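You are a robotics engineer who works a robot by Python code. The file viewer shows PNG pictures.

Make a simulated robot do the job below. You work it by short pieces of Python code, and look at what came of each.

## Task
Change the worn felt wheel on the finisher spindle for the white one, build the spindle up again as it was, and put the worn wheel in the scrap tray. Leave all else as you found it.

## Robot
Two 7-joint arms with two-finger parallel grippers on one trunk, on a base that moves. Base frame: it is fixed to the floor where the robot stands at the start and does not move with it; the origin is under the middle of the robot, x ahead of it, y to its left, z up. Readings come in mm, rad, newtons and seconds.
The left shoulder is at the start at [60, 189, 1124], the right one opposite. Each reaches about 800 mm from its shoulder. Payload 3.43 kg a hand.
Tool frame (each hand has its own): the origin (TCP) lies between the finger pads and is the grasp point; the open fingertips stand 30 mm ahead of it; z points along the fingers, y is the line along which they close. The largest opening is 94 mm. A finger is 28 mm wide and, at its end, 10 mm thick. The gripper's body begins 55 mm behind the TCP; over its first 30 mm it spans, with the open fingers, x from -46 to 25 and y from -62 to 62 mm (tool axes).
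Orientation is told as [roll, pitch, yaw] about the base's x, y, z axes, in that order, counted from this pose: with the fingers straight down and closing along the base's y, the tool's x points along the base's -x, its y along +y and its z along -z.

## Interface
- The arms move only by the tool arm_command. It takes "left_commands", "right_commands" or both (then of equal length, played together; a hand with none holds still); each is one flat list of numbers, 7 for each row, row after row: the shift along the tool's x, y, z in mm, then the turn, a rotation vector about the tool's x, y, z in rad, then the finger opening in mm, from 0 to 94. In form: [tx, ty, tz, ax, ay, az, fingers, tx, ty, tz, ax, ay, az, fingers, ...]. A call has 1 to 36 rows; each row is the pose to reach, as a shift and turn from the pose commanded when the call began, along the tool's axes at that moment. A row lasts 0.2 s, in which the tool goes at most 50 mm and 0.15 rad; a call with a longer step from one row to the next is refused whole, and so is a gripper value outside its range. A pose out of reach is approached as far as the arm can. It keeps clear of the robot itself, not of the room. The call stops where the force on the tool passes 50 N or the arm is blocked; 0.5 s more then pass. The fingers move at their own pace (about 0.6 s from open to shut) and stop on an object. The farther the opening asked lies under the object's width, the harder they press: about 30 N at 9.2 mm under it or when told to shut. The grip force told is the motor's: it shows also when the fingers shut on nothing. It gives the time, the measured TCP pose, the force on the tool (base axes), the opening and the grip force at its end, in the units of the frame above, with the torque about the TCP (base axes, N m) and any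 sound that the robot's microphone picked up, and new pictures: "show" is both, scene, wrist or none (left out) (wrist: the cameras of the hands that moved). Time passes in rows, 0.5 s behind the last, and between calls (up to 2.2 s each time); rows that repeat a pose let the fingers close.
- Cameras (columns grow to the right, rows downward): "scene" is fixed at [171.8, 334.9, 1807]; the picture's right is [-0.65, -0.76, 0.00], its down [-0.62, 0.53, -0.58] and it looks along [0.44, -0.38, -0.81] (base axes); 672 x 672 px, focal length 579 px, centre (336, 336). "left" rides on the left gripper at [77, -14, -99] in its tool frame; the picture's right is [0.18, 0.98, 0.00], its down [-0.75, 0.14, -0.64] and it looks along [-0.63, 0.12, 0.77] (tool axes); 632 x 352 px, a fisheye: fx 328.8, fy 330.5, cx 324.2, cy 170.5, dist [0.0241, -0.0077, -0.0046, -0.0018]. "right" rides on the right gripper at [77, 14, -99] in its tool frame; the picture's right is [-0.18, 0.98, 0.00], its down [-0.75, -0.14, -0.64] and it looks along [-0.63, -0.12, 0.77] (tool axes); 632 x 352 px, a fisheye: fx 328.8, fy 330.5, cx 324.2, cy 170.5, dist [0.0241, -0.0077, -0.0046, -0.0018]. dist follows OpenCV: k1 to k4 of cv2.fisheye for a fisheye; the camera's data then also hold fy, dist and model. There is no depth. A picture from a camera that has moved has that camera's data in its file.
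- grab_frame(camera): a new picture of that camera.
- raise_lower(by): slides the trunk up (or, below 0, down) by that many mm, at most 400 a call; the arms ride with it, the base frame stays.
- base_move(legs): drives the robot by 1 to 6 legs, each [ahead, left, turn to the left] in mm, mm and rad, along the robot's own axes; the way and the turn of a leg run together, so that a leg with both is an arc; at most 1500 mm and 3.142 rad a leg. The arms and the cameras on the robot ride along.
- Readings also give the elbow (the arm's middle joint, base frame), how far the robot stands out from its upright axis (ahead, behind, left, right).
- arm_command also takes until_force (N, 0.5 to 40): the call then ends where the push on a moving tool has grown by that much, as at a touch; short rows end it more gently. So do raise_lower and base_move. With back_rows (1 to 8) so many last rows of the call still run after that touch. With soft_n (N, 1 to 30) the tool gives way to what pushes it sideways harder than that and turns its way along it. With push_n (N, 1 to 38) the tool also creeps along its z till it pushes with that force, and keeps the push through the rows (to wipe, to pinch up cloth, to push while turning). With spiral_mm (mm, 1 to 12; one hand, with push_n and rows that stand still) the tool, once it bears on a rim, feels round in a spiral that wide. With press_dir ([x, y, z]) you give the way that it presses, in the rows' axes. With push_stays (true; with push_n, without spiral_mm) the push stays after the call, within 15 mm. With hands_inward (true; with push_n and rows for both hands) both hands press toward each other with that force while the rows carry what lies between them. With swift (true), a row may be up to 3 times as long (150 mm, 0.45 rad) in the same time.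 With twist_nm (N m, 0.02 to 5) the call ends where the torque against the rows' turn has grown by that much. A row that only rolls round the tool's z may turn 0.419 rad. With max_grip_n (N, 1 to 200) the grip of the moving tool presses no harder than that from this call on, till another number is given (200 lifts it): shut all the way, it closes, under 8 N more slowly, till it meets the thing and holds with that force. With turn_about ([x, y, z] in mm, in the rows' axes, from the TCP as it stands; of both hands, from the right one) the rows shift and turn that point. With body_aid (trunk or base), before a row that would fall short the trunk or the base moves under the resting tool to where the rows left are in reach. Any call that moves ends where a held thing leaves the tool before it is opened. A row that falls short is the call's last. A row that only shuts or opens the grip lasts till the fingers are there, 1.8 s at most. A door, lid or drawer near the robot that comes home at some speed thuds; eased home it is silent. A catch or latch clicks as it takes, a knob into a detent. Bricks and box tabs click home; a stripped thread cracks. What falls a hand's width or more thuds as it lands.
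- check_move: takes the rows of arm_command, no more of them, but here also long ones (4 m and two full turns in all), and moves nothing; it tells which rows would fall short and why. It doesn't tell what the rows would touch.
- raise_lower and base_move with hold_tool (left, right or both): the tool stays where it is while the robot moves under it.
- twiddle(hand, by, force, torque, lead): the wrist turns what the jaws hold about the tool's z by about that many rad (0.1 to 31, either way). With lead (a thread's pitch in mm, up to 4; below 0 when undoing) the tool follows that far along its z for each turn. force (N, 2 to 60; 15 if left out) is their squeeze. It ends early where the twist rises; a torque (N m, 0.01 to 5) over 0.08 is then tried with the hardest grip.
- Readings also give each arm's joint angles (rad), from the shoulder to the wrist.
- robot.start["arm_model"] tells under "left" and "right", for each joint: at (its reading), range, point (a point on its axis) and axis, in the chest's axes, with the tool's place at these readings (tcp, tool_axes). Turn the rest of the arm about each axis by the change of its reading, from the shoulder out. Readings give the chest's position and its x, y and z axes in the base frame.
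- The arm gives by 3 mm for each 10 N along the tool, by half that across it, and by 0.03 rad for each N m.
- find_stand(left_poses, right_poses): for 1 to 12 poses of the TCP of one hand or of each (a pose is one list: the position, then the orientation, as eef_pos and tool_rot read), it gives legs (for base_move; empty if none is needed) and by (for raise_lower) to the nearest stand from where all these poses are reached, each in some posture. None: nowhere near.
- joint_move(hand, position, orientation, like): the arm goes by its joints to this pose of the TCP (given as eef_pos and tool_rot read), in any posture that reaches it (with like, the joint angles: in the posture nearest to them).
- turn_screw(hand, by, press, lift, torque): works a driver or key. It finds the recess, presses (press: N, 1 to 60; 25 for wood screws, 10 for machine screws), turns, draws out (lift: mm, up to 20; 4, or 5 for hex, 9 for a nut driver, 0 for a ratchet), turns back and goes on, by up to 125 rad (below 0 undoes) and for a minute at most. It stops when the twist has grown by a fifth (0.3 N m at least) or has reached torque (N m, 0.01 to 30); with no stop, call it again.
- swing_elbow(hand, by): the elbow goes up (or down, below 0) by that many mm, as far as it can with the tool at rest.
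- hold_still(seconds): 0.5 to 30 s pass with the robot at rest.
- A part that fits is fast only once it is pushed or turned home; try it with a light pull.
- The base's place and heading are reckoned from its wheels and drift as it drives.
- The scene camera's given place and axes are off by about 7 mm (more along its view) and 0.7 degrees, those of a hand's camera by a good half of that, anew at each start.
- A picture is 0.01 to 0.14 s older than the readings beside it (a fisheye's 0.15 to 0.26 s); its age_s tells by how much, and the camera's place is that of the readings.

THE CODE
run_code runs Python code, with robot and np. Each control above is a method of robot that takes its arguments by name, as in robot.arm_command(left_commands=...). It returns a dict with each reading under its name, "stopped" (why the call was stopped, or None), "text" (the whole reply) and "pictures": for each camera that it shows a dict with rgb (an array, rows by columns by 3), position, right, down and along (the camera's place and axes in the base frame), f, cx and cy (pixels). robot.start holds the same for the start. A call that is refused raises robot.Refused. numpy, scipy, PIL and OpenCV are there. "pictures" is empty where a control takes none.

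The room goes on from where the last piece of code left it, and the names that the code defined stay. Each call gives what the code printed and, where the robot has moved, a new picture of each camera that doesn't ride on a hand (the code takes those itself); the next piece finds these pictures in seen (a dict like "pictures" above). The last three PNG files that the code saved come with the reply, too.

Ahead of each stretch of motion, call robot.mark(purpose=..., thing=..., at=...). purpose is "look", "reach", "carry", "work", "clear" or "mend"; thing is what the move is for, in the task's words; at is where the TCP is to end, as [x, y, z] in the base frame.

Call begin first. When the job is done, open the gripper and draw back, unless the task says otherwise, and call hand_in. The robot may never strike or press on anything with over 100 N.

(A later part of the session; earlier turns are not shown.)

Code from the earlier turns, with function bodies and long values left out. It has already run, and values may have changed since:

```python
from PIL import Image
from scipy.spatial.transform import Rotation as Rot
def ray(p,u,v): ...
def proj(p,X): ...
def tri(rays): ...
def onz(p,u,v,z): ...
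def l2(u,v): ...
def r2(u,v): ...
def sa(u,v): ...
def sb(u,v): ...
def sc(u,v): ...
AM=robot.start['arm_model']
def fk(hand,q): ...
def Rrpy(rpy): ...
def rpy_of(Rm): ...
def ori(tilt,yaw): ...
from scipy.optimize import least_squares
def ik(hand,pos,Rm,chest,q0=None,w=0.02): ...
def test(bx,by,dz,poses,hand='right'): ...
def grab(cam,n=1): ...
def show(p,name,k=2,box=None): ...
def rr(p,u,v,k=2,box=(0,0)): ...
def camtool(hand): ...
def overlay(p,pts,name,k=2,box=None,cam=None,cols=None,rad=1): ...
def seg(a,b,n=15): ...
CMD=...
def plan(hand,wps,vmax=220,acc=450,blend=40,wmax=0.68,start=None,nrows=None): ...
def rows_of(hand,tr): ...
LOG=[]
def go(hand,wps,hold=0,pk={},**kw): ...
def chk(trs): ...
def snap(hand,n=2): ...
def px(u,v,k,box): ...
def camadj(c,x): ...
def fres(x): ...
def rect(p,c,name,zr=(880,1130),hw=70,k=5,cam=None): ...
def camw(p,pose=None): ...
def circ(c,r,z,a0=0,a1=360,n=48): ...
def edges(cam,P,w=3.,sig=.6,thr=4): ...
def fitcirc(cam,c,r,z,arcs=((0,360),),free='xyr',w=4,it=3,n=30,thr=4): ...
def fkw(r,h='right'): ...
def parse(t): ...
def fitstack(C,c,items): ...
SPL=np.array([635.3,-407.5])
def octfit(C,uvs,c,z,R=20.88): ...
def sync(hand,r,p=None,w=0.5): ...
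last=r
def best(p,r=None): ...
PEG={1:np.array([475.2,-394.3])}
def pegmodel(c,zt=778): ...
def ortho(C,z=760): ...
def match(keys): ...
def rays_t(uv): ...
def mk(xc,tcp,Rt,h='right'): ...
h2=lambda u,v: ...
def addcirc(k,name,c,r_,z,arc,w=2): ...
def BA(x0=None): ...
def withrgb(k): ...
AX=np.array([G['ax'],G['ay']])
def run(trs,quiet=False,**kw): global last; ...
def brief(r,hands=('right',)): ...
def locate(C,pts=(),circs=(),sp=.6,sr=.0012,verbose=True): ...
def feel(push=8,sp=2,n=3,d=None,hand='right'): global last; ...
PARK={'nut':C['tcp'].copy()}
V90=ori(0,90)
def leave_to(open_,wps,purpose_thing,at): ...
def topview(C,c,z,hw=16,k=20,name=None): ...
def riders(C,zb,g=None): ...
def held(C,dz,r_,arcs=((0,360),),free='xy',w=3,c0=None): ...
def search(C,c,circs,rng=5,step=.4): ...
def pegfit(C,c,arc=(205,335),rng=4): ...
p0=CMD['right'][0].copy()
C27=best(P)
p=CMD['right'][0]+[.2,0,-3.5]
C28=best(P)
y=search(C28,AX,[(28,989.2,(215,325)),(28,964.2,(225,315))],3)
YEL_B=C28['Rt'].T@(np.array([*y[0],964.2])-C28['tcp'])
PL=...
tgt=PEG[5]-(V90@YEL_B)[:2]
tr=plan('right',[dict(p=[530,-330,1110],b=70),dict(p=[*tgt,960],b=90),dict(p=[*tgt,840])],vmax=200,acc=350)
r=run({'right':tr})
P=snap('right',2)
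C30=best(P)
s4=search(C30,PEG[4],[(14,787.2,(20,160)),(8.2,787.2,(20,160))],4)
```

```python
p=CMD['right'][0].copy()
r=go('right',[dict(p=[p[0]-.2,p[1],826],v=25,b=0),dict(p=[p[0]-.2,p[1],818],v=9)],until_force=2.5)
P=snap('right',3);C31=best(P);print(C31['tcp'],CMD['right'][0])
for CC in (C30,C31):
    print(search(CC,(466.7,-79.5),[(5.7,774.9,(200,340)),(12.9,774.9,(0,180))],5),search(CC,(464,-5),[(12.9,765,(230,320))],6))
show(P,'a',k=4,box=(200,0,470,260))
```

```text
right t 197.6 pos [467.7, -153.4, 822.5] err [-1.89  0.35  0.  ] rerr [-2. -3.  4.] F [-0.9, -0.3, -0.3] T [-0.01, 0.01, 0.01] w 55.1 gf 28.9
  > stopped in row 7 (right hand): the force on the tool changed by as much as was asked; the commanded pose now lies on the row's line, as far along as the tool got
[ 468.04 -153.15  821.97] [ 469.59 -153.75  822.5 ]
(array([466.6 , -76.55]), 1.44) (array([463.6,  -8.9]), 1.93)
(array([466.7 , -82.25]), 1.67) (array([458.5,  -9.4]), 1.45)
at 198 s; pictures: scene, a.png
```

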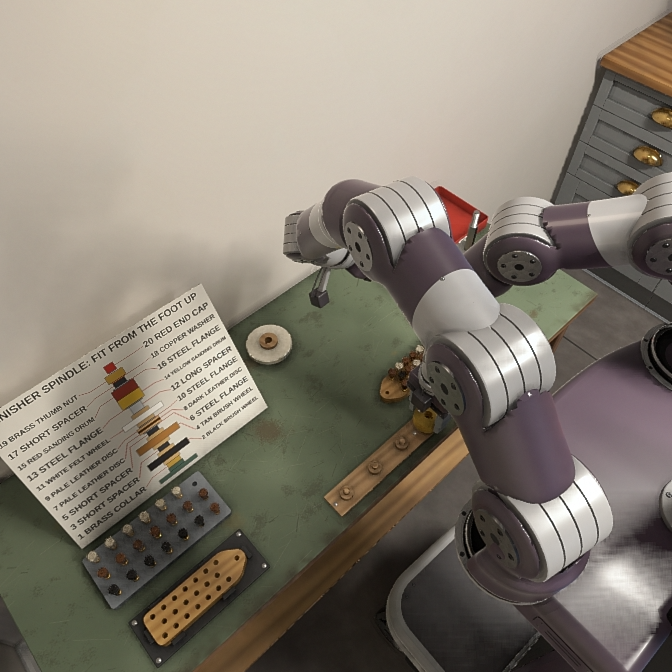

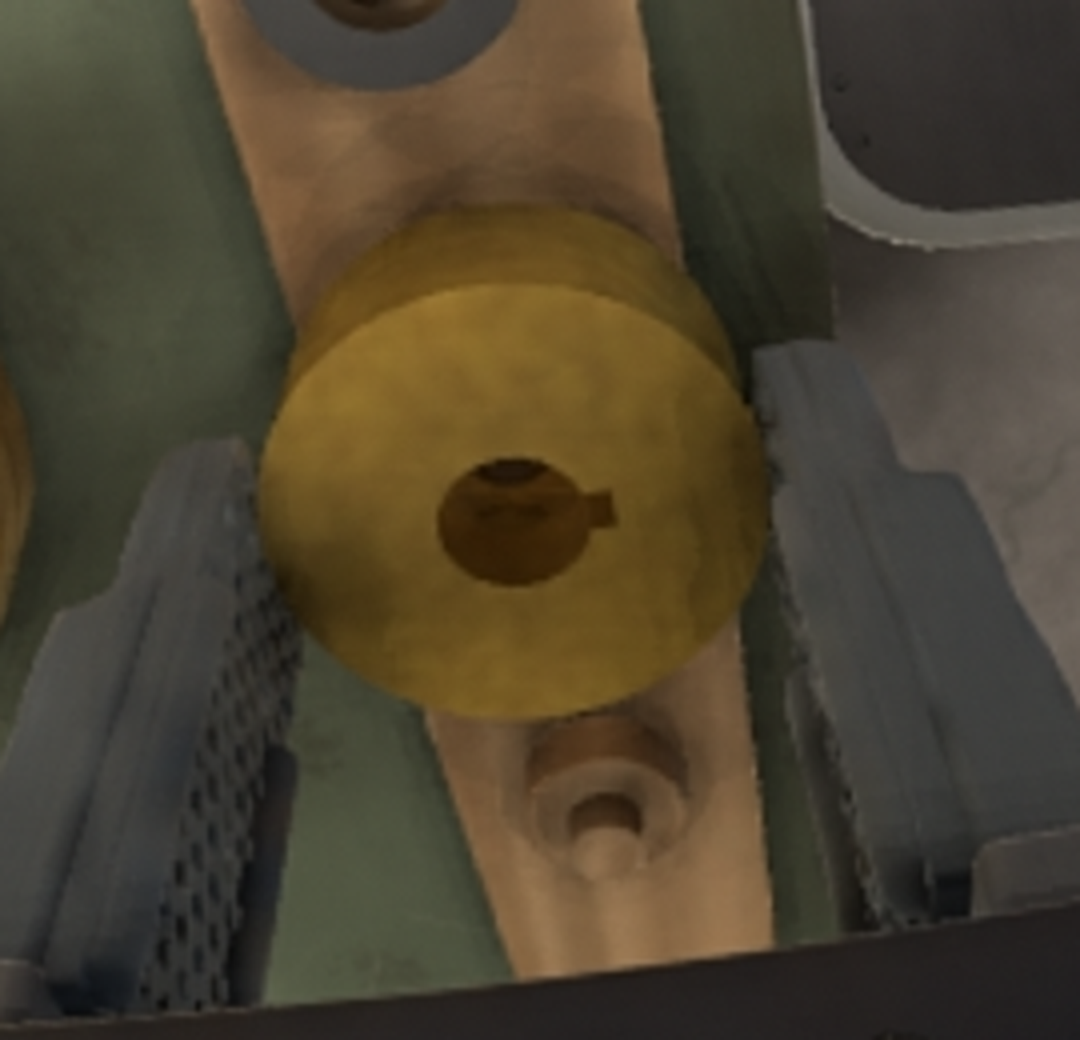

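```python
PARK['yellow']=CMD['right'][0].copy()
PEG[6]=np.array([466.7,-80.5]);PEG[7]=np.array([464.1,-7.]);PEG[8]=np.array([461.5,66.5])
TH=47.;sn,cs=np.sin(np.radians(TH)),np.cos(np.radians(TH))
HOR=30*sn-14*cs-1;DROP=14*sn+30*cs;print(HOR,DROP)
def tp(c,zcorner,yaw,back=0):
    d=np.array([np.cos(np.radians(yaw)),np.sin(np.radians(yaw))])
    return np.array([*(np.array(c[:2])-(HOR+back)*d),zcorner+DROP])
p0=CMD['right'][0].copy()
T0=ori(TH,0)
tr=[(p0,V90,68.)]
tr+=plan('right',[dict(p=[*p0[:2],905],g=68,b=60),dict(p=[500,-330,1020],R=ori(30,25),g=62,b=80),dict(p=tp(AX,975,0,62),R=T0,g=58,b=30),dict(p=tp(AX,956,0),g=56,v=90)],start=tr[-1])
print(len(tr),[(np.round(a[0],0).tolist()) for a in tr]);chk({'right':tr})
def simtrack(hand,tr,q0,chest,every=3):
    q=np.array(q0);m=AM[hand];lo,hi=np.array(m['range']).T;out=[]
    for i,(p,Rm,g) in enumerate(tr):
        qq=q.copy()
        def f(x):
            pp,Rq,_=fk(hand,x);return np.r_[(pp+chest-p)/100,Rot.from_matrix(Rq@Rm.T).as_rotvec(),.02*(x-qq)]
        s=least_squares(f,np.clip(q,lo+.031,hi-.031),bounds=(lo+.03,hi-.03));q=s.x
        if i%every==0 or i==len(tr)-1: print(i,np.round(q,2),round(np.linalg.norm(s.fun[:3])*100,1),round(np.linalg.norm(s.fun[3:6]),3))
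    return q
print(last['right_joint angles'])
```

```text
11.392634007700135 30.69890262454334
22 [[470.0, -154.0, 822.0], [470.0, -154.0, 831.0], [470.0, -154.0, 856.0], [471.0, -165.0, 895.0], [474.0, -182.0, 920.0], [477.0, -198.0, 934.0], [480.0, -215.0, 945.0], [483.0, -230.0, 955.0], [485.0, -246.0, 965.0], [488.0, -261.0, 975.0], [491.0, -276.0, 985.0], [495.0, -293.0, 994.0], [501.0, -312.0, 1003.0], [513.0, -341.0, 1012.0], [525.0, -362.0, 1014.0], [537.0, -378.0, 1011.0], [550.0, -393.0, 1008.0], [565.0, -403.0, 1004.0], [581.0, -408.0, 999.0], [598.0, -408.0, 994.0], [614.0, -408.0, 989.0], [623.0, -408.0, 987.0]]
every row is in reach
[-0.545, 0.812, 0.981, 1.248, -0.04, 0.098, -0.99]
at 198 s; pictures: scene
```

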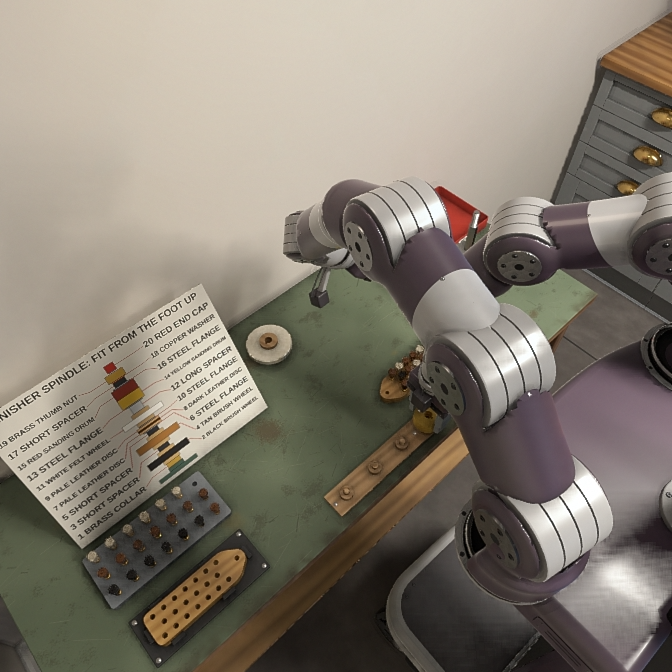

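```python
robot.mark(purpose='reach',thing='steel flange above the long spacer',at=tp(AX,956,0).tolist())
r=run({'right':tr});print(r['right_joint angles'],r['chest position'])
PL=snap('left');P=snap('right',3);C32=best(P);print(C32['tcp'])
_=rect(PL,SPL,'b',zr=(900,1100),k=5,hw=90)
def showr(p,name,k=4,box=(180,0,480,260)):
    i=Image.fromarray(p['rgb']).crop(box);i.resize((int(i.width*k),int(i.height*k)),Image.LANCZOS).rotate(180).save(name+'.png')
show(P,'a',k=4,box=(190,0,470,260))
```

```text
right t 203.0 pos [621.0, -409.5, 987.2] err [-1.51 -1.37  0.5 ] rerr [-1.  2.  5.] F [0.0, -1.1, 0.3] T [0.02, 0.01, -0.01] w 55.9 gf 0.0
[0.302, 0.133, 1.415, 1.292, 2.7, 0.538, -2.969] [131.4, -134.0, 1251.5]
[ 620.9  -408.85  987.57]
at 203 s; pictures: scene, b.png, a.png
```

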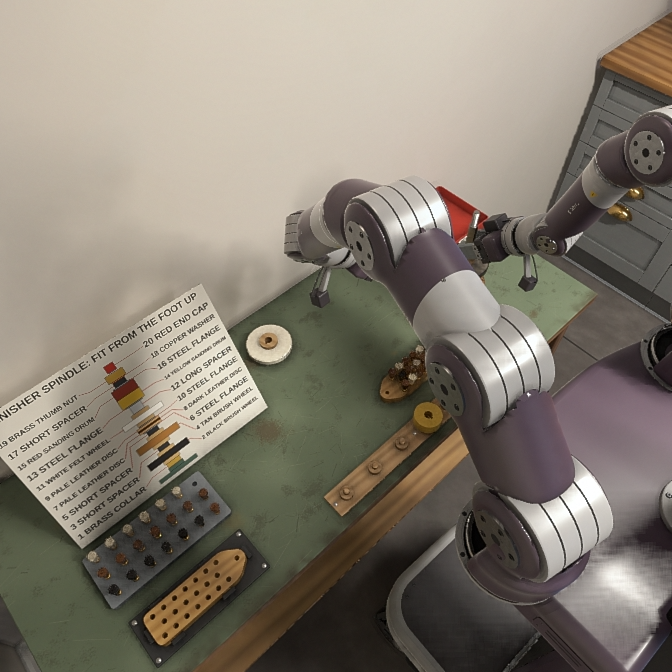

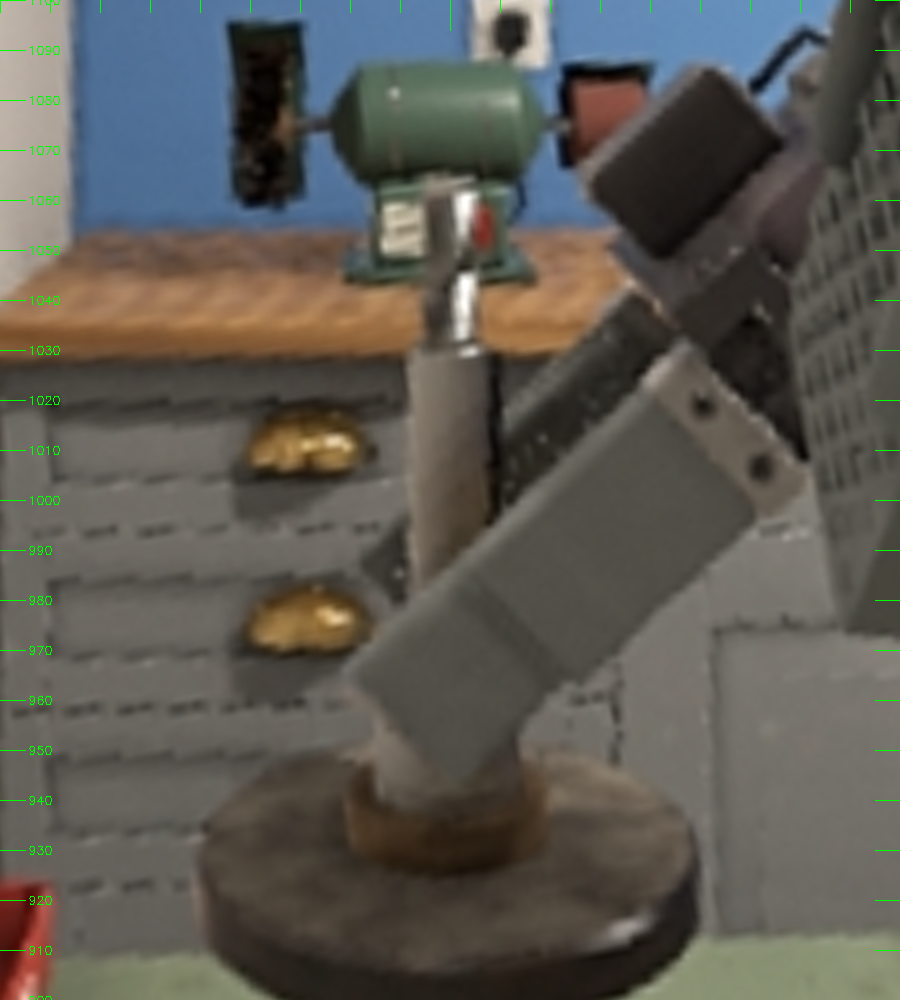

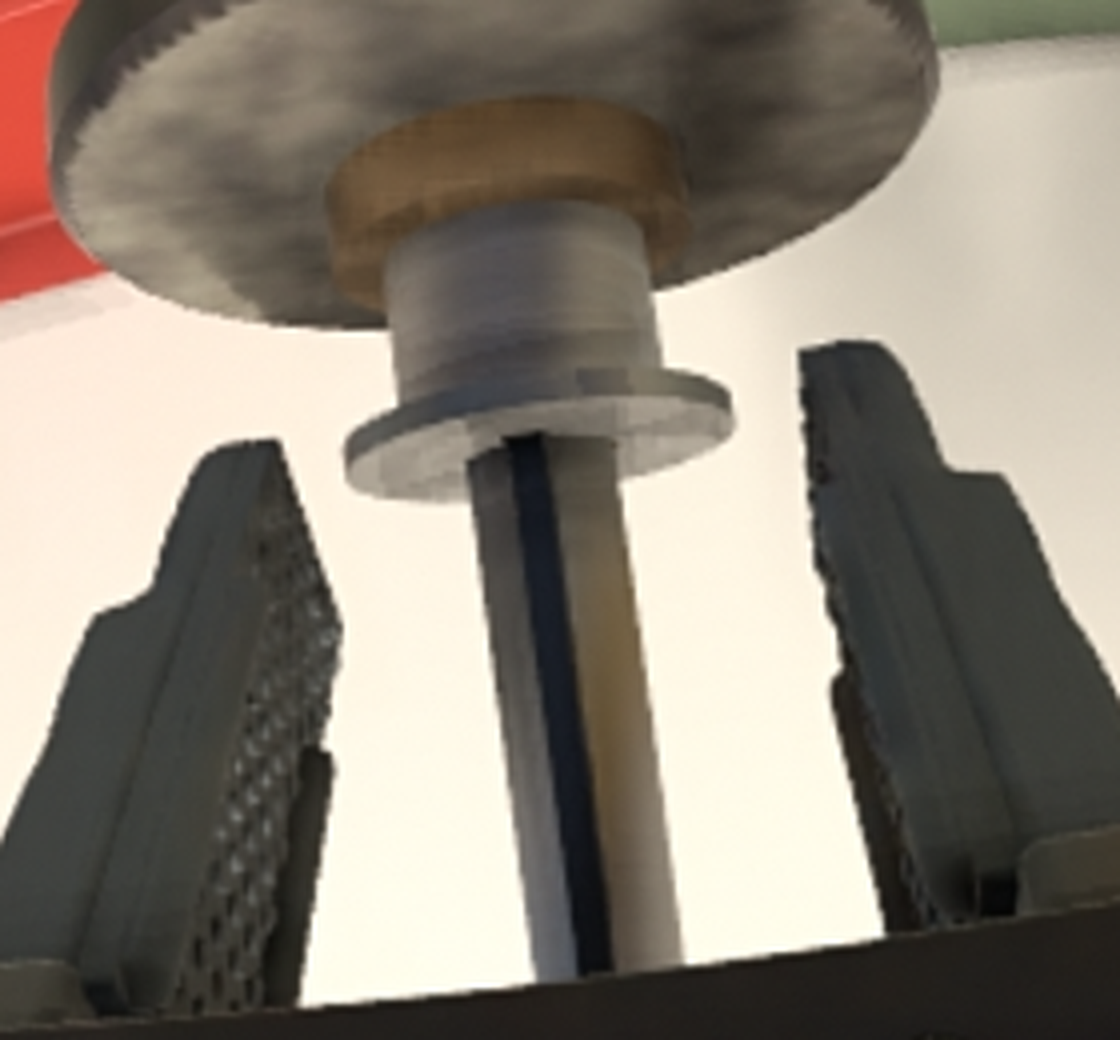

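```python
q_now=r['right_joint angles'];ch=np.array([131,-134,1252.])
p=CMD['right'][0].copy()
up=[dict(p=p+[0,0,112],v=70,b=0)]
print('lift');tr=plan('right',up);chk({'right':tr});simtrack('right',tr,q_now,ch)
for yaw in (40,60,75,90):
    tr=plan('right',up+[dict(p=[520,-300,1060],R=ori(TH,yaw*.6),b=70),dict(p=tp(PEG[6],830,yaw),R=ori(TH,yaw),b=50),dict(p=tp(PEG[6],768,yaw))])
    print(yaw,len(tr));chk({'right':tr})
```

```text
lift
every row is in reach
0 [ 0.3   0.12  1.41  1.3   2.7   0.53 -2.96] 0.0 0.0
3 [ 0.3  -0.    1.35  1.42  2.64  0.46 -2.89] 0.0 0.0
6 [ 0.3  -0.09  1.25  1.53  2.56  0.4  -2.8 ] 0.0 0.0
8 [ 0.3  -0.13  1.18  1.59  2.5   0.36 -2.73] 0.0 0.0
40 22
right hand would fall short: row 14, 15, 16, 17, 18, 19, 20, 21, 22 (row 14: joint 2, 7 at its end (1 is at the shoulder); short by 12.0 mm and 0.017 rad; another posture of the arm reaches the last pose; with body_aid the robot looks for a place from which the rows are in reach)
60 23
right hand would fall short: row 17, 18, 19, 20, 21, 22, 23 (row 17: joint 3, 7 at its end (1 is at the shoulder); short by 23.0 mm and 0.035 rad; another posture of the arm reaches the last pose; with body_aid the robot looks for a place from which the rows are in reach)
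75 24
every row is in reach
90 25
every row is in reach
at 203 s; pictures: scene
```

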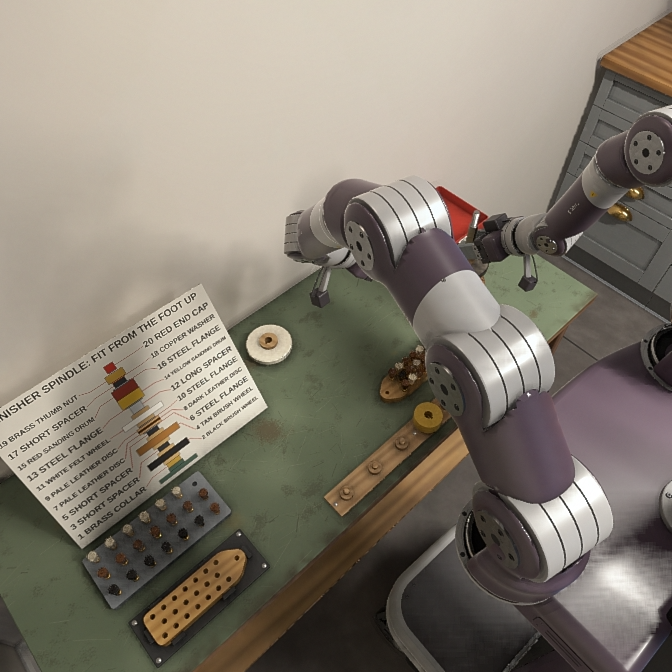

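```python
def fitmulti(C,c,circs,dz=0,free='xyz',w=3,it=3,thr=4):
    """circles (r,z,arc) on one axis; fit axis and common height shift"""
    x=dict(x=c[0],y=c[1],z=dz)
    def pts(x): return [circ((x['x'],x['y']),r_,z+x['z'],*arc,24) for r_,z,arc in circs]
    for i in range(it):
        E=[edges(C,Pp,w=max(1.5,w/(i+1)),thr=thr) for Pp in pts(x)]
        def f(v):
            y=dict(x);y.update(zip(free,v));o=[]
            for Pp,e in zip(pts(y),E):
                uv=proj(C,Pp);o+=[(uv[j]-q)@nn for j,q,nn in e]
            return np.array(o)
        s=least_squares(f,[x[k] for k in free],loss='soft_l1',f_scale=.3);x.update(zip(free,s.x))
    return np.array([x['x'],x['y'],x['z']]),round(float(np.sqrt(np.mean(s.fun**2))),2),pts(x)
circs=[(21,965.2,(-80,-30)),(21,965.2,(30,75)),(21,962.7,(95,135)),(21,962.7,(215,255)),(50,932.7,(-70,-25)),(50,932.7,(25,70)),(20.5,932.7,(110,240))]
o=fitmulti(C32,AX,circs,w=4);print(o[:2],o[0][:2]-C32['tcp'][:2])
overlay(C32,o[2]+[circ(o[0],21,965.2+o[0][2],100,260),circ(o[0],20.5,942.7+o[0][2],100,260)],'a',k=5,box=(195,0,435,140))
```

```text
(array([ 633.98, -409.08,   -0.98]), 0.61) [13.08 -0.23]
at 203 s; pictures: a.png
```

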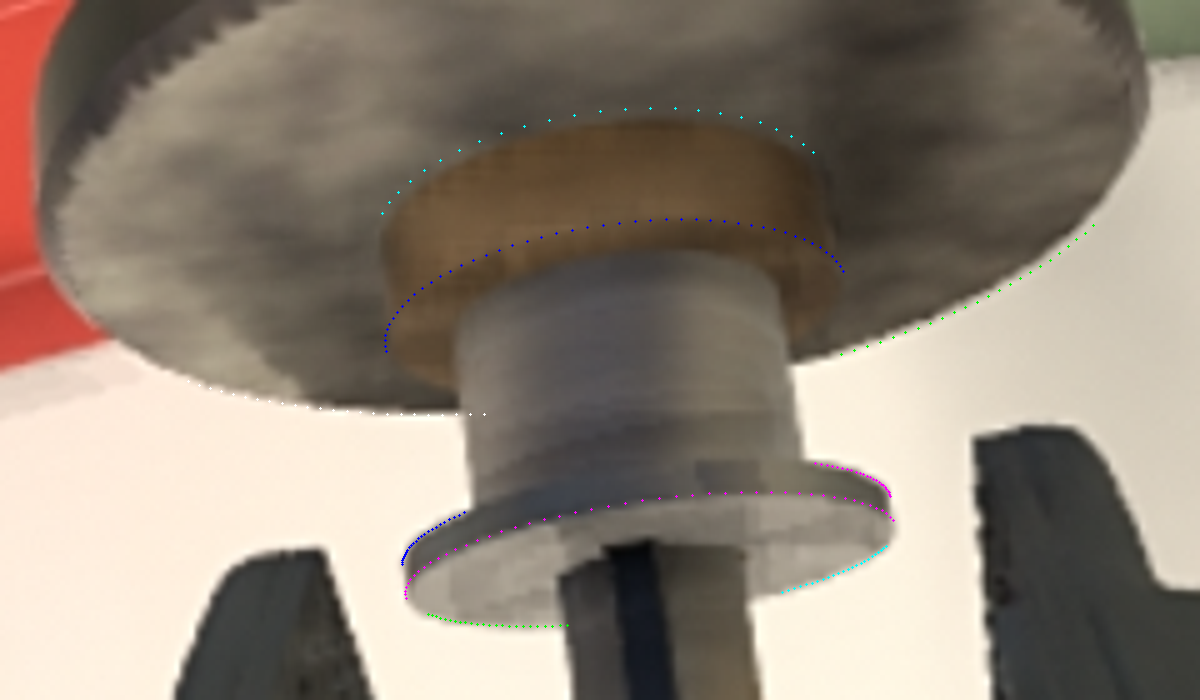

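```python
p=CMD['right'][0]+[1.4,0,-1.2]
r=run({'right':[(p,T0,49.),(p,T0,33.)]})
P=snap('right',3);C33=best(P)
fc=[(21,965.2,(-70,-30)),(21,965.2,(30,70)),(21,965.2,(115,245))]
o=fitmulti(C33,AX,fc+[(50,932.7,(-70,-25)),(50,932.7,(25,50))],dz=-1,w=3);print(o[:2],o[0][:2]-C33['tcp'][:2],C33['tcp'])
FL_T=C33['Rt'].T@(np.array([*o[0][:2],965.2+o[0][2]])-C33['tcp']);print(FL_T)
show(P,'c',k=5,box=(220,40,440,180))
if 39<r['right_gripper_width']<43 and np.linalg.norm(r['right_contact_force'])<5:
    robot.mark(purpose='carry',thing='steel flange',at=(p+[0,0,112]).tolist())
    r=go('right',[dict(p=p+[0,0,113],v=55)],pk=dict(acc=200))
    PL=snap('left');P=snap('right',3);C34=best(P);print(r['right_joint angles'])
    _=rect(PL,SPL,'b',zr=(920,1130),k=4,hw=70);show(P,'a',k=5,box=(220,0,440,180))
```

```text
right t 203.7 pos [623.6, -409.3, 986.7] err [-0.31 -1.17  1.2 ] rerr [1. 4. 7.] F [-3.0, 0.8, 3.1] T [0.02, 0.03, 0.02] w 40.3 gf 22.5
(array([ 631.12, -409.57,   -0.22]), 0.41) [ 7.79 -0.5 ] [ 623.33 -409.07  987.04]
[10.74 -0.55 20.78]
right t 206.5 pos [624.3, -408.6, 1098.0] err [ 0.39 -0.47 -0.5 ] rerr [ 0. -4.  3.] F [0.1, 0.2, 0.1] T [0.01, 0.02, 0.01] w 40.3 gf 22.4
[0.298, -0.173, 1.26, 1.529, 2.457, 0.353, -2.697]
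at 206 s; pictures: scene, c.png, b.png, a.png
```

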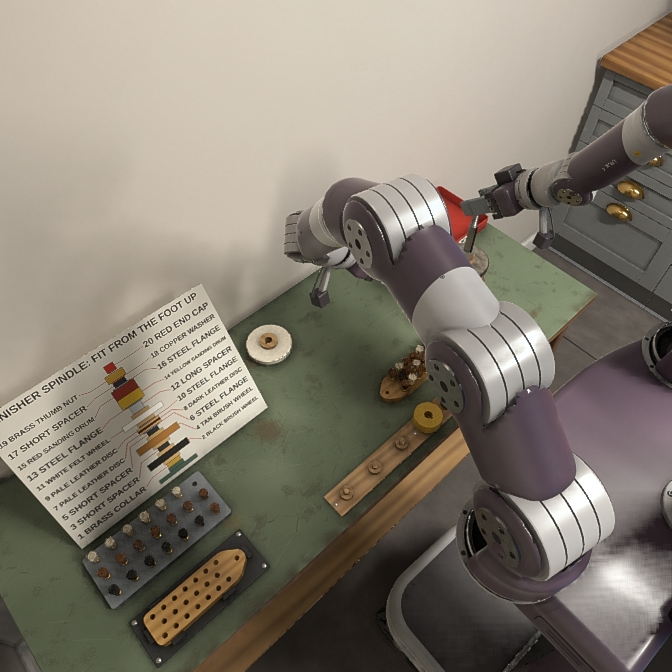

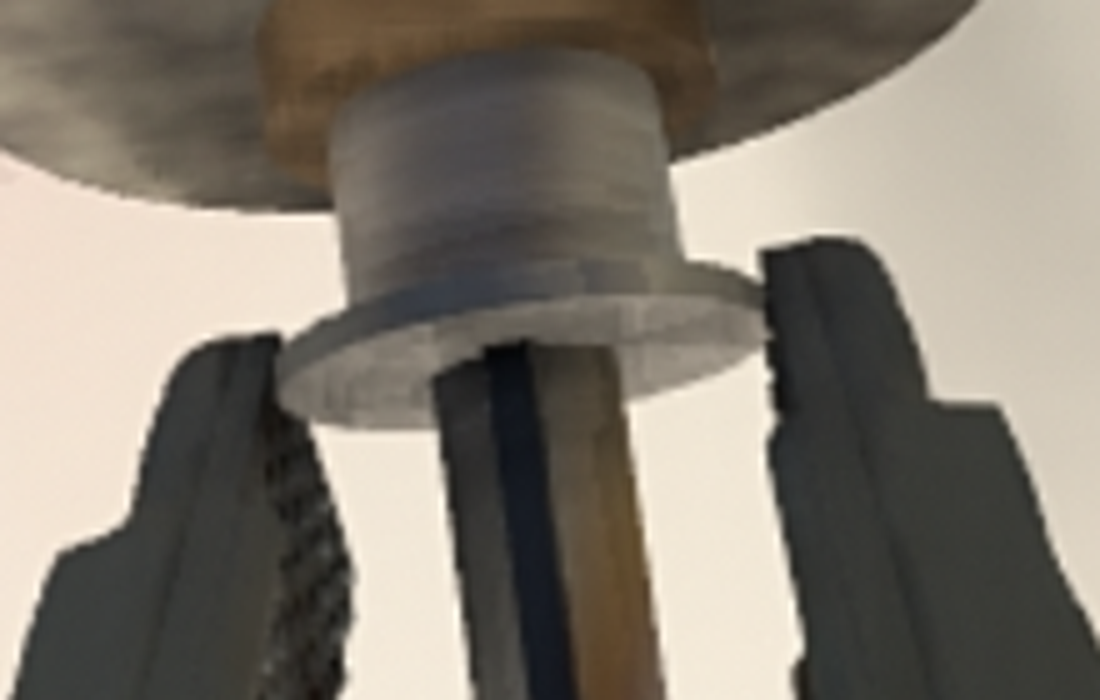

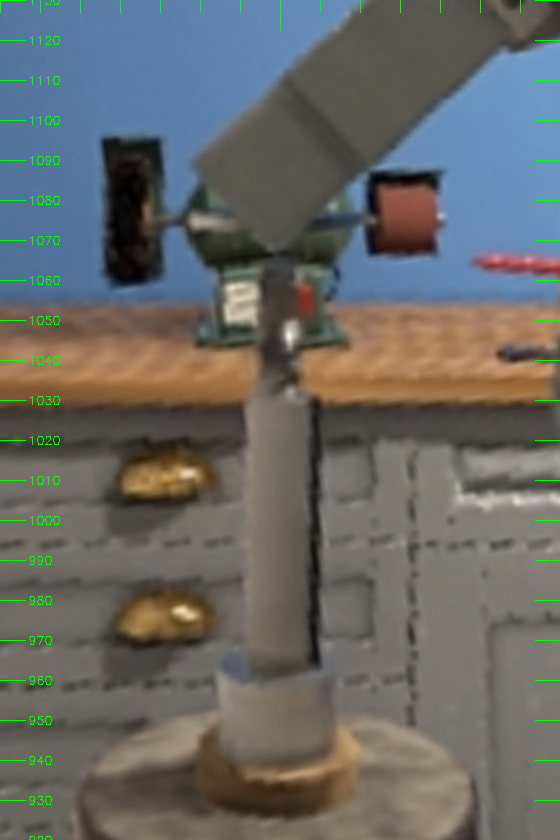

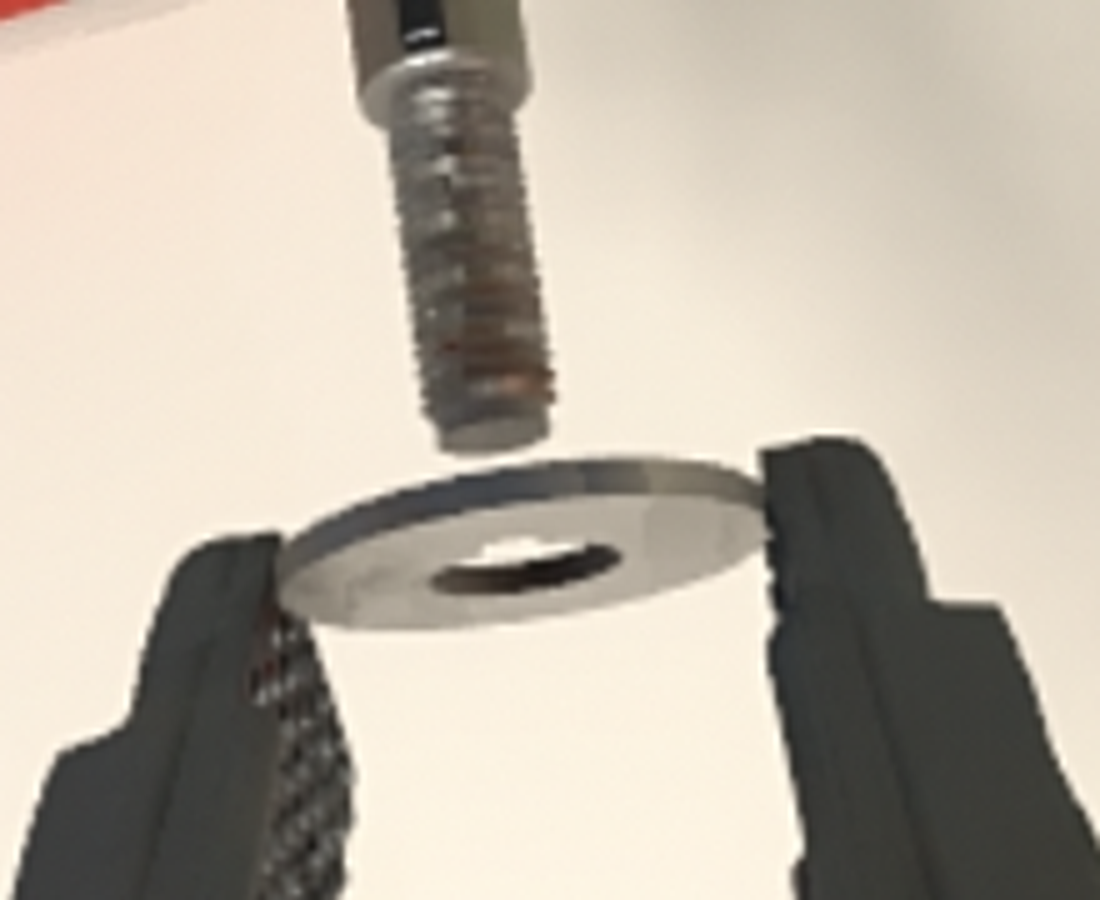

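```python
FL_T=T0.T@np.array([10.5,-.4,-22.0])   # top centre of flange in tool frame
T75=ori(TH,75)
def tcp_for(c,z,Rm,pt): return np.array([c[0],c[1],z])-Rm@pt
robot.mark(purpose='carry',thing='steel flange',at=tcp_for(PEG[7],777.7,T75,FL_T).tolist())
h=tcp_for(PEG[7],794,T75,FL_T)
tr=plan('right',[dict(p=[530,-330,1085],R=ori(TH,30),b=70),dict(p=h+[0,0,70],R=T75,b=60),dict(p=h)],vmax=200,acc=350)
print([(np.round(a[0],0).tolist()) for a in tr]);chk({'right':tr})
```

```text
[[619.0, -404.0, 1098.0], [604.0, -392.0, 1096.0], [586.0, -377.0, 1093.0], [568.0, -360.0, 1090.0], [550.0, -341.0, 1083.0], [531.0, -310.0, 1070.0], [519.0, -278.0, 1052.0], [511.0, -245.0, 1031.0], [504.0, -213.0, 1010.0], [497.0, -180.0, 990.0], [490.0, -148.0, 969.0], [483.0, -115.0, 948.0], [475.0, -83.0, 928.0], [468.0, -51.0, 906.0], [463.0, -27.0, 875.0], [461.0, -18.0, 843.0], [461.0, -17.0, 823.0], [461.0, -17.0, 816.0]]
every row is in reach
at 206 s; pictures: scene
```

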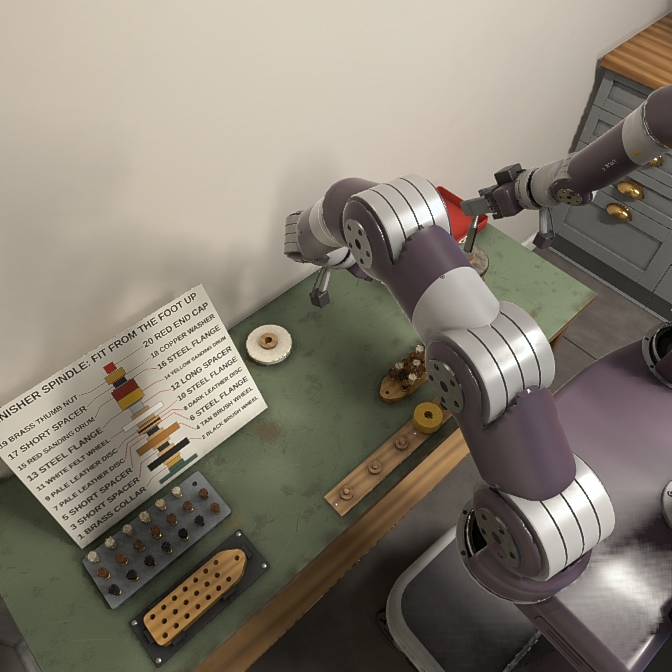

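```python
def reach_ok(tr,hand='right'):
    t=robot.check_move(**{hand+'_commands':rows_of(hand,tr)})['text'];return 'every row is in reach' in t,t
for yaw in (62,66,70):
    Ty=ori(TH,yaw);h=tcp_for(PEG[7],794,Ty,FL_T)
    tr=plan('right',[dict(p=[530,-330,1085],R=ori(TH,30),b=70),dict(p=h+[0,0,70],R=Ty,b=60),dict(p=h)],vmax=200,acc=350)
    ok,t=reach_ok(tr+[(h-[0,0,20],Ty,33.)]);print(yaw,t)
    if ok and yaw>=66: break
if ok:
    YF=yaw;r=run({'right':tr});print(r['right_joint angles'])
    P=snap('right',3);C35=best(P);print(C35['tcp'],C35['tcp']+C35['Rt']@FL_T)
    show(P,'a',k=5,box=(220,0,440,180))
```

```text
62 right hand would fall short: row 11, 12, 13, 14, 15, 16, 17, 18 (row 11: joint 3, 7 at its end (1 is at the shoulder); short by 21.0 mm and 0.035 rad; another posture of the arm reaches the last pose; with body_aid the robot looks for a place from which the rows are in reach)
66 right hand would fall short: row 12, 13 (row 12: joint 3, 7 at its end (1 is at the shoulder); short by 30.0 mm and 0.052 rad; another posture of the arm reaches the last pose; with body_aid the robot looks for a place from which the rows are in reach)
70 every row is in reach
right t 209.3 pos [482.3, -131.5, 961.4] err [  22.17 -114.77  145.4 ] rerr [   1.    9. -230.] F [0.4, 0.9, -1.2] T [0.01, 0.01, -0.01] w 40.3 gf 22.6
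  > right hand out of reach, approached as far as the arm can: row 12 (row 12: joint 3, 7 at its end (1 is at the shoulder); short by 21.0 mm and 0.035 rad)
[-0.298, -0.033, 1.662, 1.386, 2.354, 0.723, -3.007]
[ 481.46 -131.32  960.96] [ 487.36 -122.71  938.92]
at 209 s; pictures: scene, a.png
```

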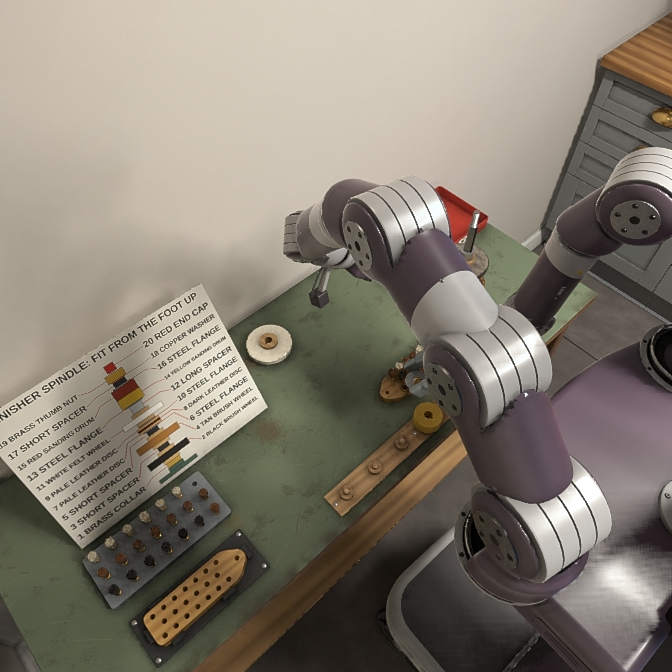

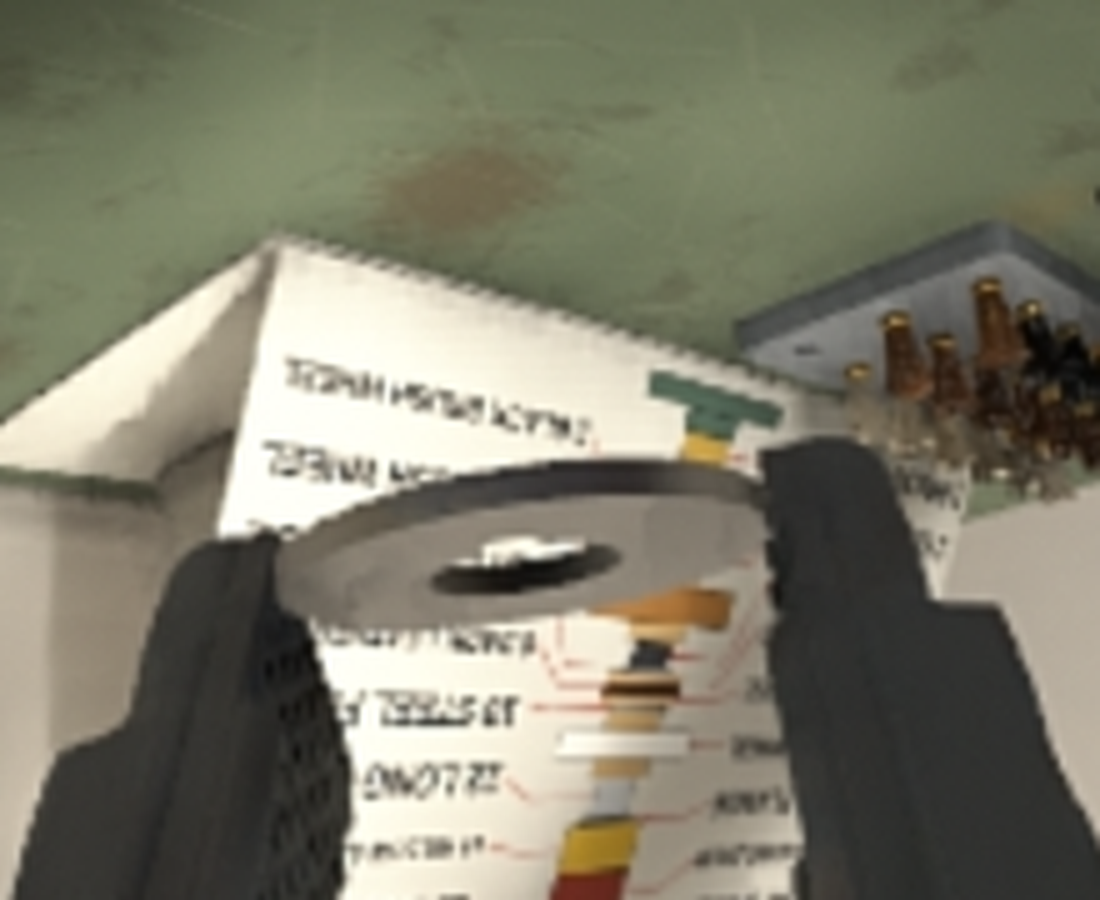

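```python
print(last['text'])
q0=np.array(last['right_joint angles']);ch=np.array(last['chest position'])
YF=50;TF=ori(TH,YF);h=tcp_for(PEG[7],794,TF,FL_T)
goal=h+[0,0,95]
q1,ep,er=ik('right',goal,TF,ch,[-.8,.6,1.2,1.3,-.2,-.9,0],w=0.001);print(q1,ep,er)
for s_ in np.linspace(0,1,11):
    p_,Rm,pts=fk('right',q0+(q1-q0)*s_);print(round(s_,1),np.round(p_+ch),'cam',np.round(p_+ch+Rm@[77,14,-99]),'z',Rm[:,2],'elbow',np.round(pts[3]+ch))
```

```text
clock: 209.3
left_eef_pos: [657.0, -171.6, 1079.1]
left_tool_rot: [-0.005, -0.784, -1.567]
left_contact_force: [-0.1, 0.3, 0.7]
left_wrist_torque: [0.02, -0.02, -0.03]
left_gripper_width: 94.3
left_gripper_force: 0.0
left_joint angles: [-0.173, 0.813, 0.251, 1.361, 1.08, 0.909, -2.182]
left_elbow: [454.1, 5.6, 1407.1]
right_eef_pos: [482.3, -131.5, 961.4]
right_tool_rot: [0.012, -0.817, 0.983]
right_contact_force: [0.4, 0.9, -1.2]
right_wrist_torque: [0.01, 0.01, -0.01]
right_gripper_width: 40.3
right_gripper_force: 22.6
right_joint angles: [-0.298, -0.033, 1.662, 1.386, 2.354, 0.723, -3.007]
right_elbow: [332.3, -278.3, 1366.6]
right hand out of reach, approached as far as the arm can: row 12 (row 12: joint 3, 7 at its end (1 is at the shoulder); short by 21.0 mm and 0.035 rad)
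right joints allow a turn about the tool's z of: [6.283, 0.0]
trunk travel left (down, up): [-826.0, 164.0]
robot x, y, heading: [130.6, -132.1, 0.001]
stands out: [591.0, 230.0, 264.0, 271.0]
chest position: [132.0, -132.7, 1249.9]
chest axes: [[1.0, 0.0003, -0.0016], [-0.0003, 1.0, 0.0002], [0.0016, -0.0002, 1.0]]
[-0.85  0.74  0.9   1.66 -0.03 -0.98 -0.  ] 1.3031667893115945e-07 2.1431774932304424e-09
0.0 [ 482. -131.  961.] cam [ 402. -227.  973.] z [ 0.4   0.61 -0.69] elbow [ 336. -276. 1365.]
0.1 [ 438. -132.  931.] cam [ 370. -229.  973.] z [ 0.18  0.54 -0.82] elbow [ 344. -264. 1365.]
0.2 [ 406. -148.  909.] cam [ 348. -237.  977.] z [ 0.02  0.4  -0.92] elbow [ 352. -251. 1364.]
0.3 [ 391. -173.  893.] cam [ 338. -246.  981.] z [-0.04  0.21 -0.98] elbow [ 359. -237. 1362.]
0.4 [ 395. -195.  884.] cam [ 339. -252.  982.] z [-0.01  0.04 -1.  ] elbow [ 364. -222. 1359.]
0.5 [ 414. -206.  881.] cam [ 346. -251.  978.] z [ 0.09 -0.08 -0.99] elbow [ 369. -206. 1355.]
0.6 [ 441. -200.  882.] cam [ 359. -241.  968.] z [ 0.25 -0.11 -0.96] elbow [ 371. -190. 1351.]
0.7 [ 467. -173.  885.] cam [ 373. -221.  955.] z [ 0.4  -0.04 -0.92] elbow [ 372. -174. 1345.]
0.8 [ 482. -129.  891.] cam [ 383. -190.  940.] z [ 0.51  0.11 -0.85] elbow [ 372. -157. 1338.]
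0.9 [480. -73. 900.] cam [ 382. -148.  928.] z [ 0.54  0.33 -0.78] elbow [ 369. -140. 1331.]
1.0 [457. -15. 911.] cam [ 366. -101.  922.] z [ 0.47  0.56 -0.68] elbow [ 365. -124. 1323.]
at 209 s; pictures: none, as the robot has not moved
```

```python
robot.mark(purpose='mend',thing='steel flange, wrist at its joint limit',at=goal.tolist())
r=robot.joint_move(hand='right',position=goal.tolist(),orientation=rpy_of(TF).tolist(),like=q1.tolist());last=r;LOG.append(r['text'])
CMD['right']=[goal.copy(),TF.copy(),33.];brief(r);print(r['right_joint angles'])
P=snap('right',2);C36=best(P);show(P,'b',k=2)
_run0=run
def run(trs,**kw):
    r=_run0(trs,**kw)
    if 'out of reach' in r['text']:
        for h_ in trs: CMD[h_][0]=np.array(r[h_+'_eef_pos'],float);CMD[h_][1]=Rrpy(r[h_+'_tool_rot'])
        raise RuntimeError('fell short')
    return r
if np.linalg.norm(np.array(r['right_eef_pos'])-goal)<5 and 39<r['right_gripper_width']<42:
    robot.mark(purpose='carry',thing='steel flange',at=tcp_for(PEG[7],777.7,TF,FL_T).tolist())
    r=go('right',[dict(p=h+[0,0,3])],pk=dict(vmax=160,acc=350))
    P=snap('right',3);C37=best(P);print(C37['tcp'],C37['tcp']+C37['Rt']@FL_T)
    show(P,'a',k=5,box=(220,0,440,180))
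```

```text
Traceback (most recent call last):
  File "code66", line 3, in <module>
    r=robot.joint_move(hand='right',position=goal.tolist(),orientation=rpy_of(TF).tolist(),like=q1.tolist());last=r;LOG.append(r['text'])
Refused: it found no way there; nothing moved
at 209 s; pictures: scene
```

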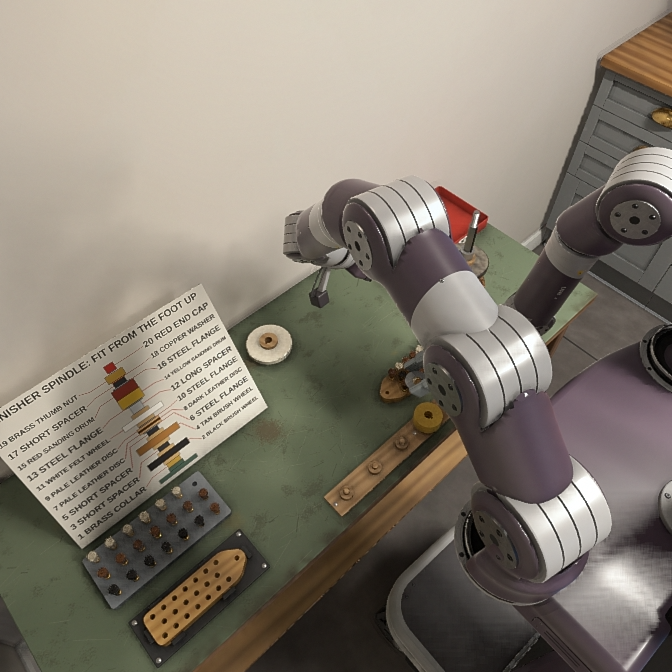

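```python
_run0=run
def run(trs,**kw):
    r=_run0(trs,**kw)
    if 'out of reach' in r['text']:
        for h_ in trs: CMD[h_][0]=np.array(r[h_+'_eef_pos'],float);CMD[h_][1]=Rrpy(r[h_+'_tool_rot'])
        raise RuntimeError('fell short')
    return r
print('planned row 11,12:',[(np.round(a[0],1),np.round(rpy_of(a[1]),3)) for a in tr[10:12]])
print(robot.check_move(right_commands=[0,0,0,0,0,0,33.])['text'])
CMD['right']=[C35['tcp'].copy(),C35['Rt'].copy(),33.]
for yaw in (70,75,80):
    Ty=ori(TH,yaw);h=tcp_for(PEG[7],794,Ty,FL_T)
    tr2=plan('right',[dict(p=[480,-100,930],R=Ty,b=30),dict(p=h+[0,0,60],b=50),dict(p=h)],vmax=200,acc=350)
    print(yaw,reach_ok(tr2+[(h-[0,0,20],Ty,33.)])[1]);simtrack('right',tr2,q0,ch,every=2)
```

```text
planned row 11,12: [(array([ 489.3, -147.5,  969.1]), array([ 0.  , -0.82,  0.94])), (array([ 482. , -114.9,  948.4]), array([ 0.  , -0.82,  1.03]))]
every row is in reach
70 every row is in reach
0 [-0.29  0.02  1.63  1.37  2.3   0.72 -2.97] 0.5 0.025
2 [-0.31  0.15  1.63  1.22  2.15  0.73 -2.97] 0.1 0.005
4 [-0.52  0.38  1.63  0.99  2.31  0.71 -2.97] 0.3 0.014
6 [-0.63  0.68  1.63  0.66  2.43  0.68 -2.97] 0.3 0.014
8 [-0.64  0.81  1.63  0.52  2.43  0.68 -2.97] 0.2 0.008
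75 every row is in reach
0 [-0.29  0.01  1.63  1.38  2.29  0.72 -2.97] 0.5 0.024
2 [-0.29  0.11  1.63  1.26  2.14  0.74 -2.97] 0.0 0.001
4 [-0.39  0.33  1.58  1.09  2.1   0.74 -2.96] 0.0 0.0
6 [-0.57  0.58  1.58  0.82  2.28  0.71 -2.97] 0.0 0.0
8 [-0.6   0.81  1.56  0.61  2.31  0.7  -2.97] 0.0 0.0
9 [-0.6   0.84  1.55  0.58  2.31  0.7  -2.97] 0.0 0.0
80 every row is in reach
0 [-0.29  0.01  1.63  1.38  2.29  0.72 -2.97] 0.5 0.023
2 [-0.27  0.13  1.6   1.28  2.1   0.74 -2.97] 0.0 0.0
4 [-0.32  0.35  1.5   1.13  1.93  0.76 -2.94] 0.0 0.0
6 [-0.53  0.59  1.49  0.91  2.15  0.73 -2.96] 0.0 0.0
8 [-0.57  0.85  1.45  0.7   2.19  0.73 -2.97] 0.0 0.0
9 [-0.57  0.88  1.44  0.67  2.19  0.73 -2.97] 0.0 0.0
at 209 s; pictures: scene
```

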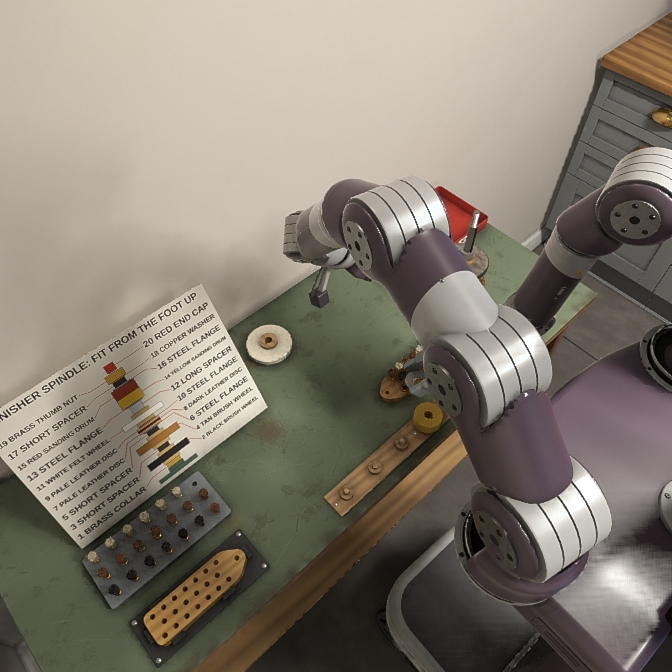

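```python
done=False
for goal,yaw,seed in [([457,-15,950],62,[-.7,.6,1.2,1.3,-.3,-.9,0]),([460,-70,935],55,[-.7,.4,1.2,1.5,-.3,-.9,0]),([470,-125,950],50,[-.5,.3,1.2,1.6,-.4,-.9,0])]:
    goal=np.array(goal,float);Ty=ori(TH,yaw)
    q1,ep,er=ik('right',goal,Ty,ch,seed,w=0.001)
    zmin=min(fk('right',q0+(q1-q0)*s_)[0][2]+ch[2] for s_ in np.linspace(0,1,11));print(goal,yaw,q1,ep,zmin)
    if zmin<872: continue
    robot.mark(purpose='mend',thing='steel flange, wrist at its joint limit',at=goal.tolist())
    try:
        r=robot.joint_move(hand='right',position=goal.tolist(),orientation=rpy_of(Ty).tolist(),like=q1.tolist());done=True;break
    except robot.Refused as e: print(e)
if done:
    last=r;LOG.append(r['text']);CMD['right']=[goal.copy(),Ty.copy(),33.];brief(r);print(r['right_joint angles'])
    P=snap('right',2);C36=best(P);show(P,'b',k=2)
```

```text
[457. -15. 950.] 62 [-0.73  0.56  0.93  1.72 -0.34 -0.89 -0.03] 1.3856187873431973e-07 897.0985547657625
it found no way there; nothing moved
[460. -70. 935.] 55 [-0.61  0.56  1.04  1.74 -0.3  -1.01 -0.08] 1.3579786325129029e-07 887.9302905229711
it found no way there; nothing moved
[ 470. -125.  950.] 50 [-0.42  0.49  1.05  1.85 -0.38 -1.05 -0.13] 1.5883075995919835e-07 892.2398531337628
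it found no way there; nothing moved
at 209 s; pictures: scene
```

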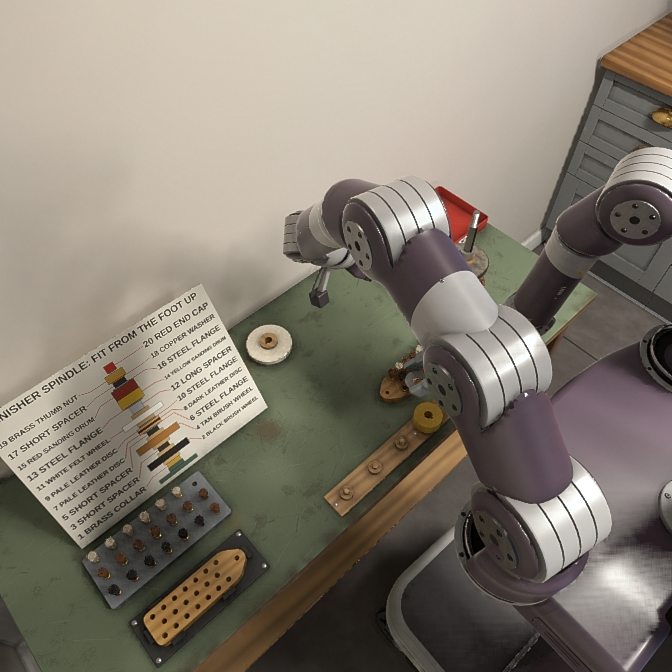

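```python
YF=73;TF=ori(TH,YF);h=tcp_for(PEG[7],797,TF,FL_T)
tr2=plan('right',[dict(p=[482,-112,935],R=TF,b=25),dict(p=h+[0,0,50],b=50),dict(p=h)],vmax=170,acc=350)
print(reach_ok(tr2+[(h-[0,0,22],TF,33.)])[1])
robot.mark(purpose='carry',thing='steel flange',at=tcp_for(PEG[7],777.7,TF,FL_T).tolist())
r=run({'right':tr2});print(r['right_joint angles'])
P=snap('right',3);C37=best(P);print(C37['tcp'],C37['tcp']+C37['Rt']@FL_T)
show(P,'a',k=5,box=(220,0,440,180));show(P,'b',k=2)
```

```text
every row is in reach
right t 211.7 pos [466.9, -17.7, 818.2] err [ 6.25 -0.78 -0.8 ] rerr [ 0.  2. -1.] F [-0.2, 1.0, -0.2] T [-0.03, -0.02, 0.0] w 40.3 gf 22.7
[-0.606, 0.833, 1.489, 0.684, 2.379, 0.717, -3.011]
[465.5  -17.51 818.62] [468.92  -7.58 796.62]
at 212 s; pictures: scene, a.png, b.png
```

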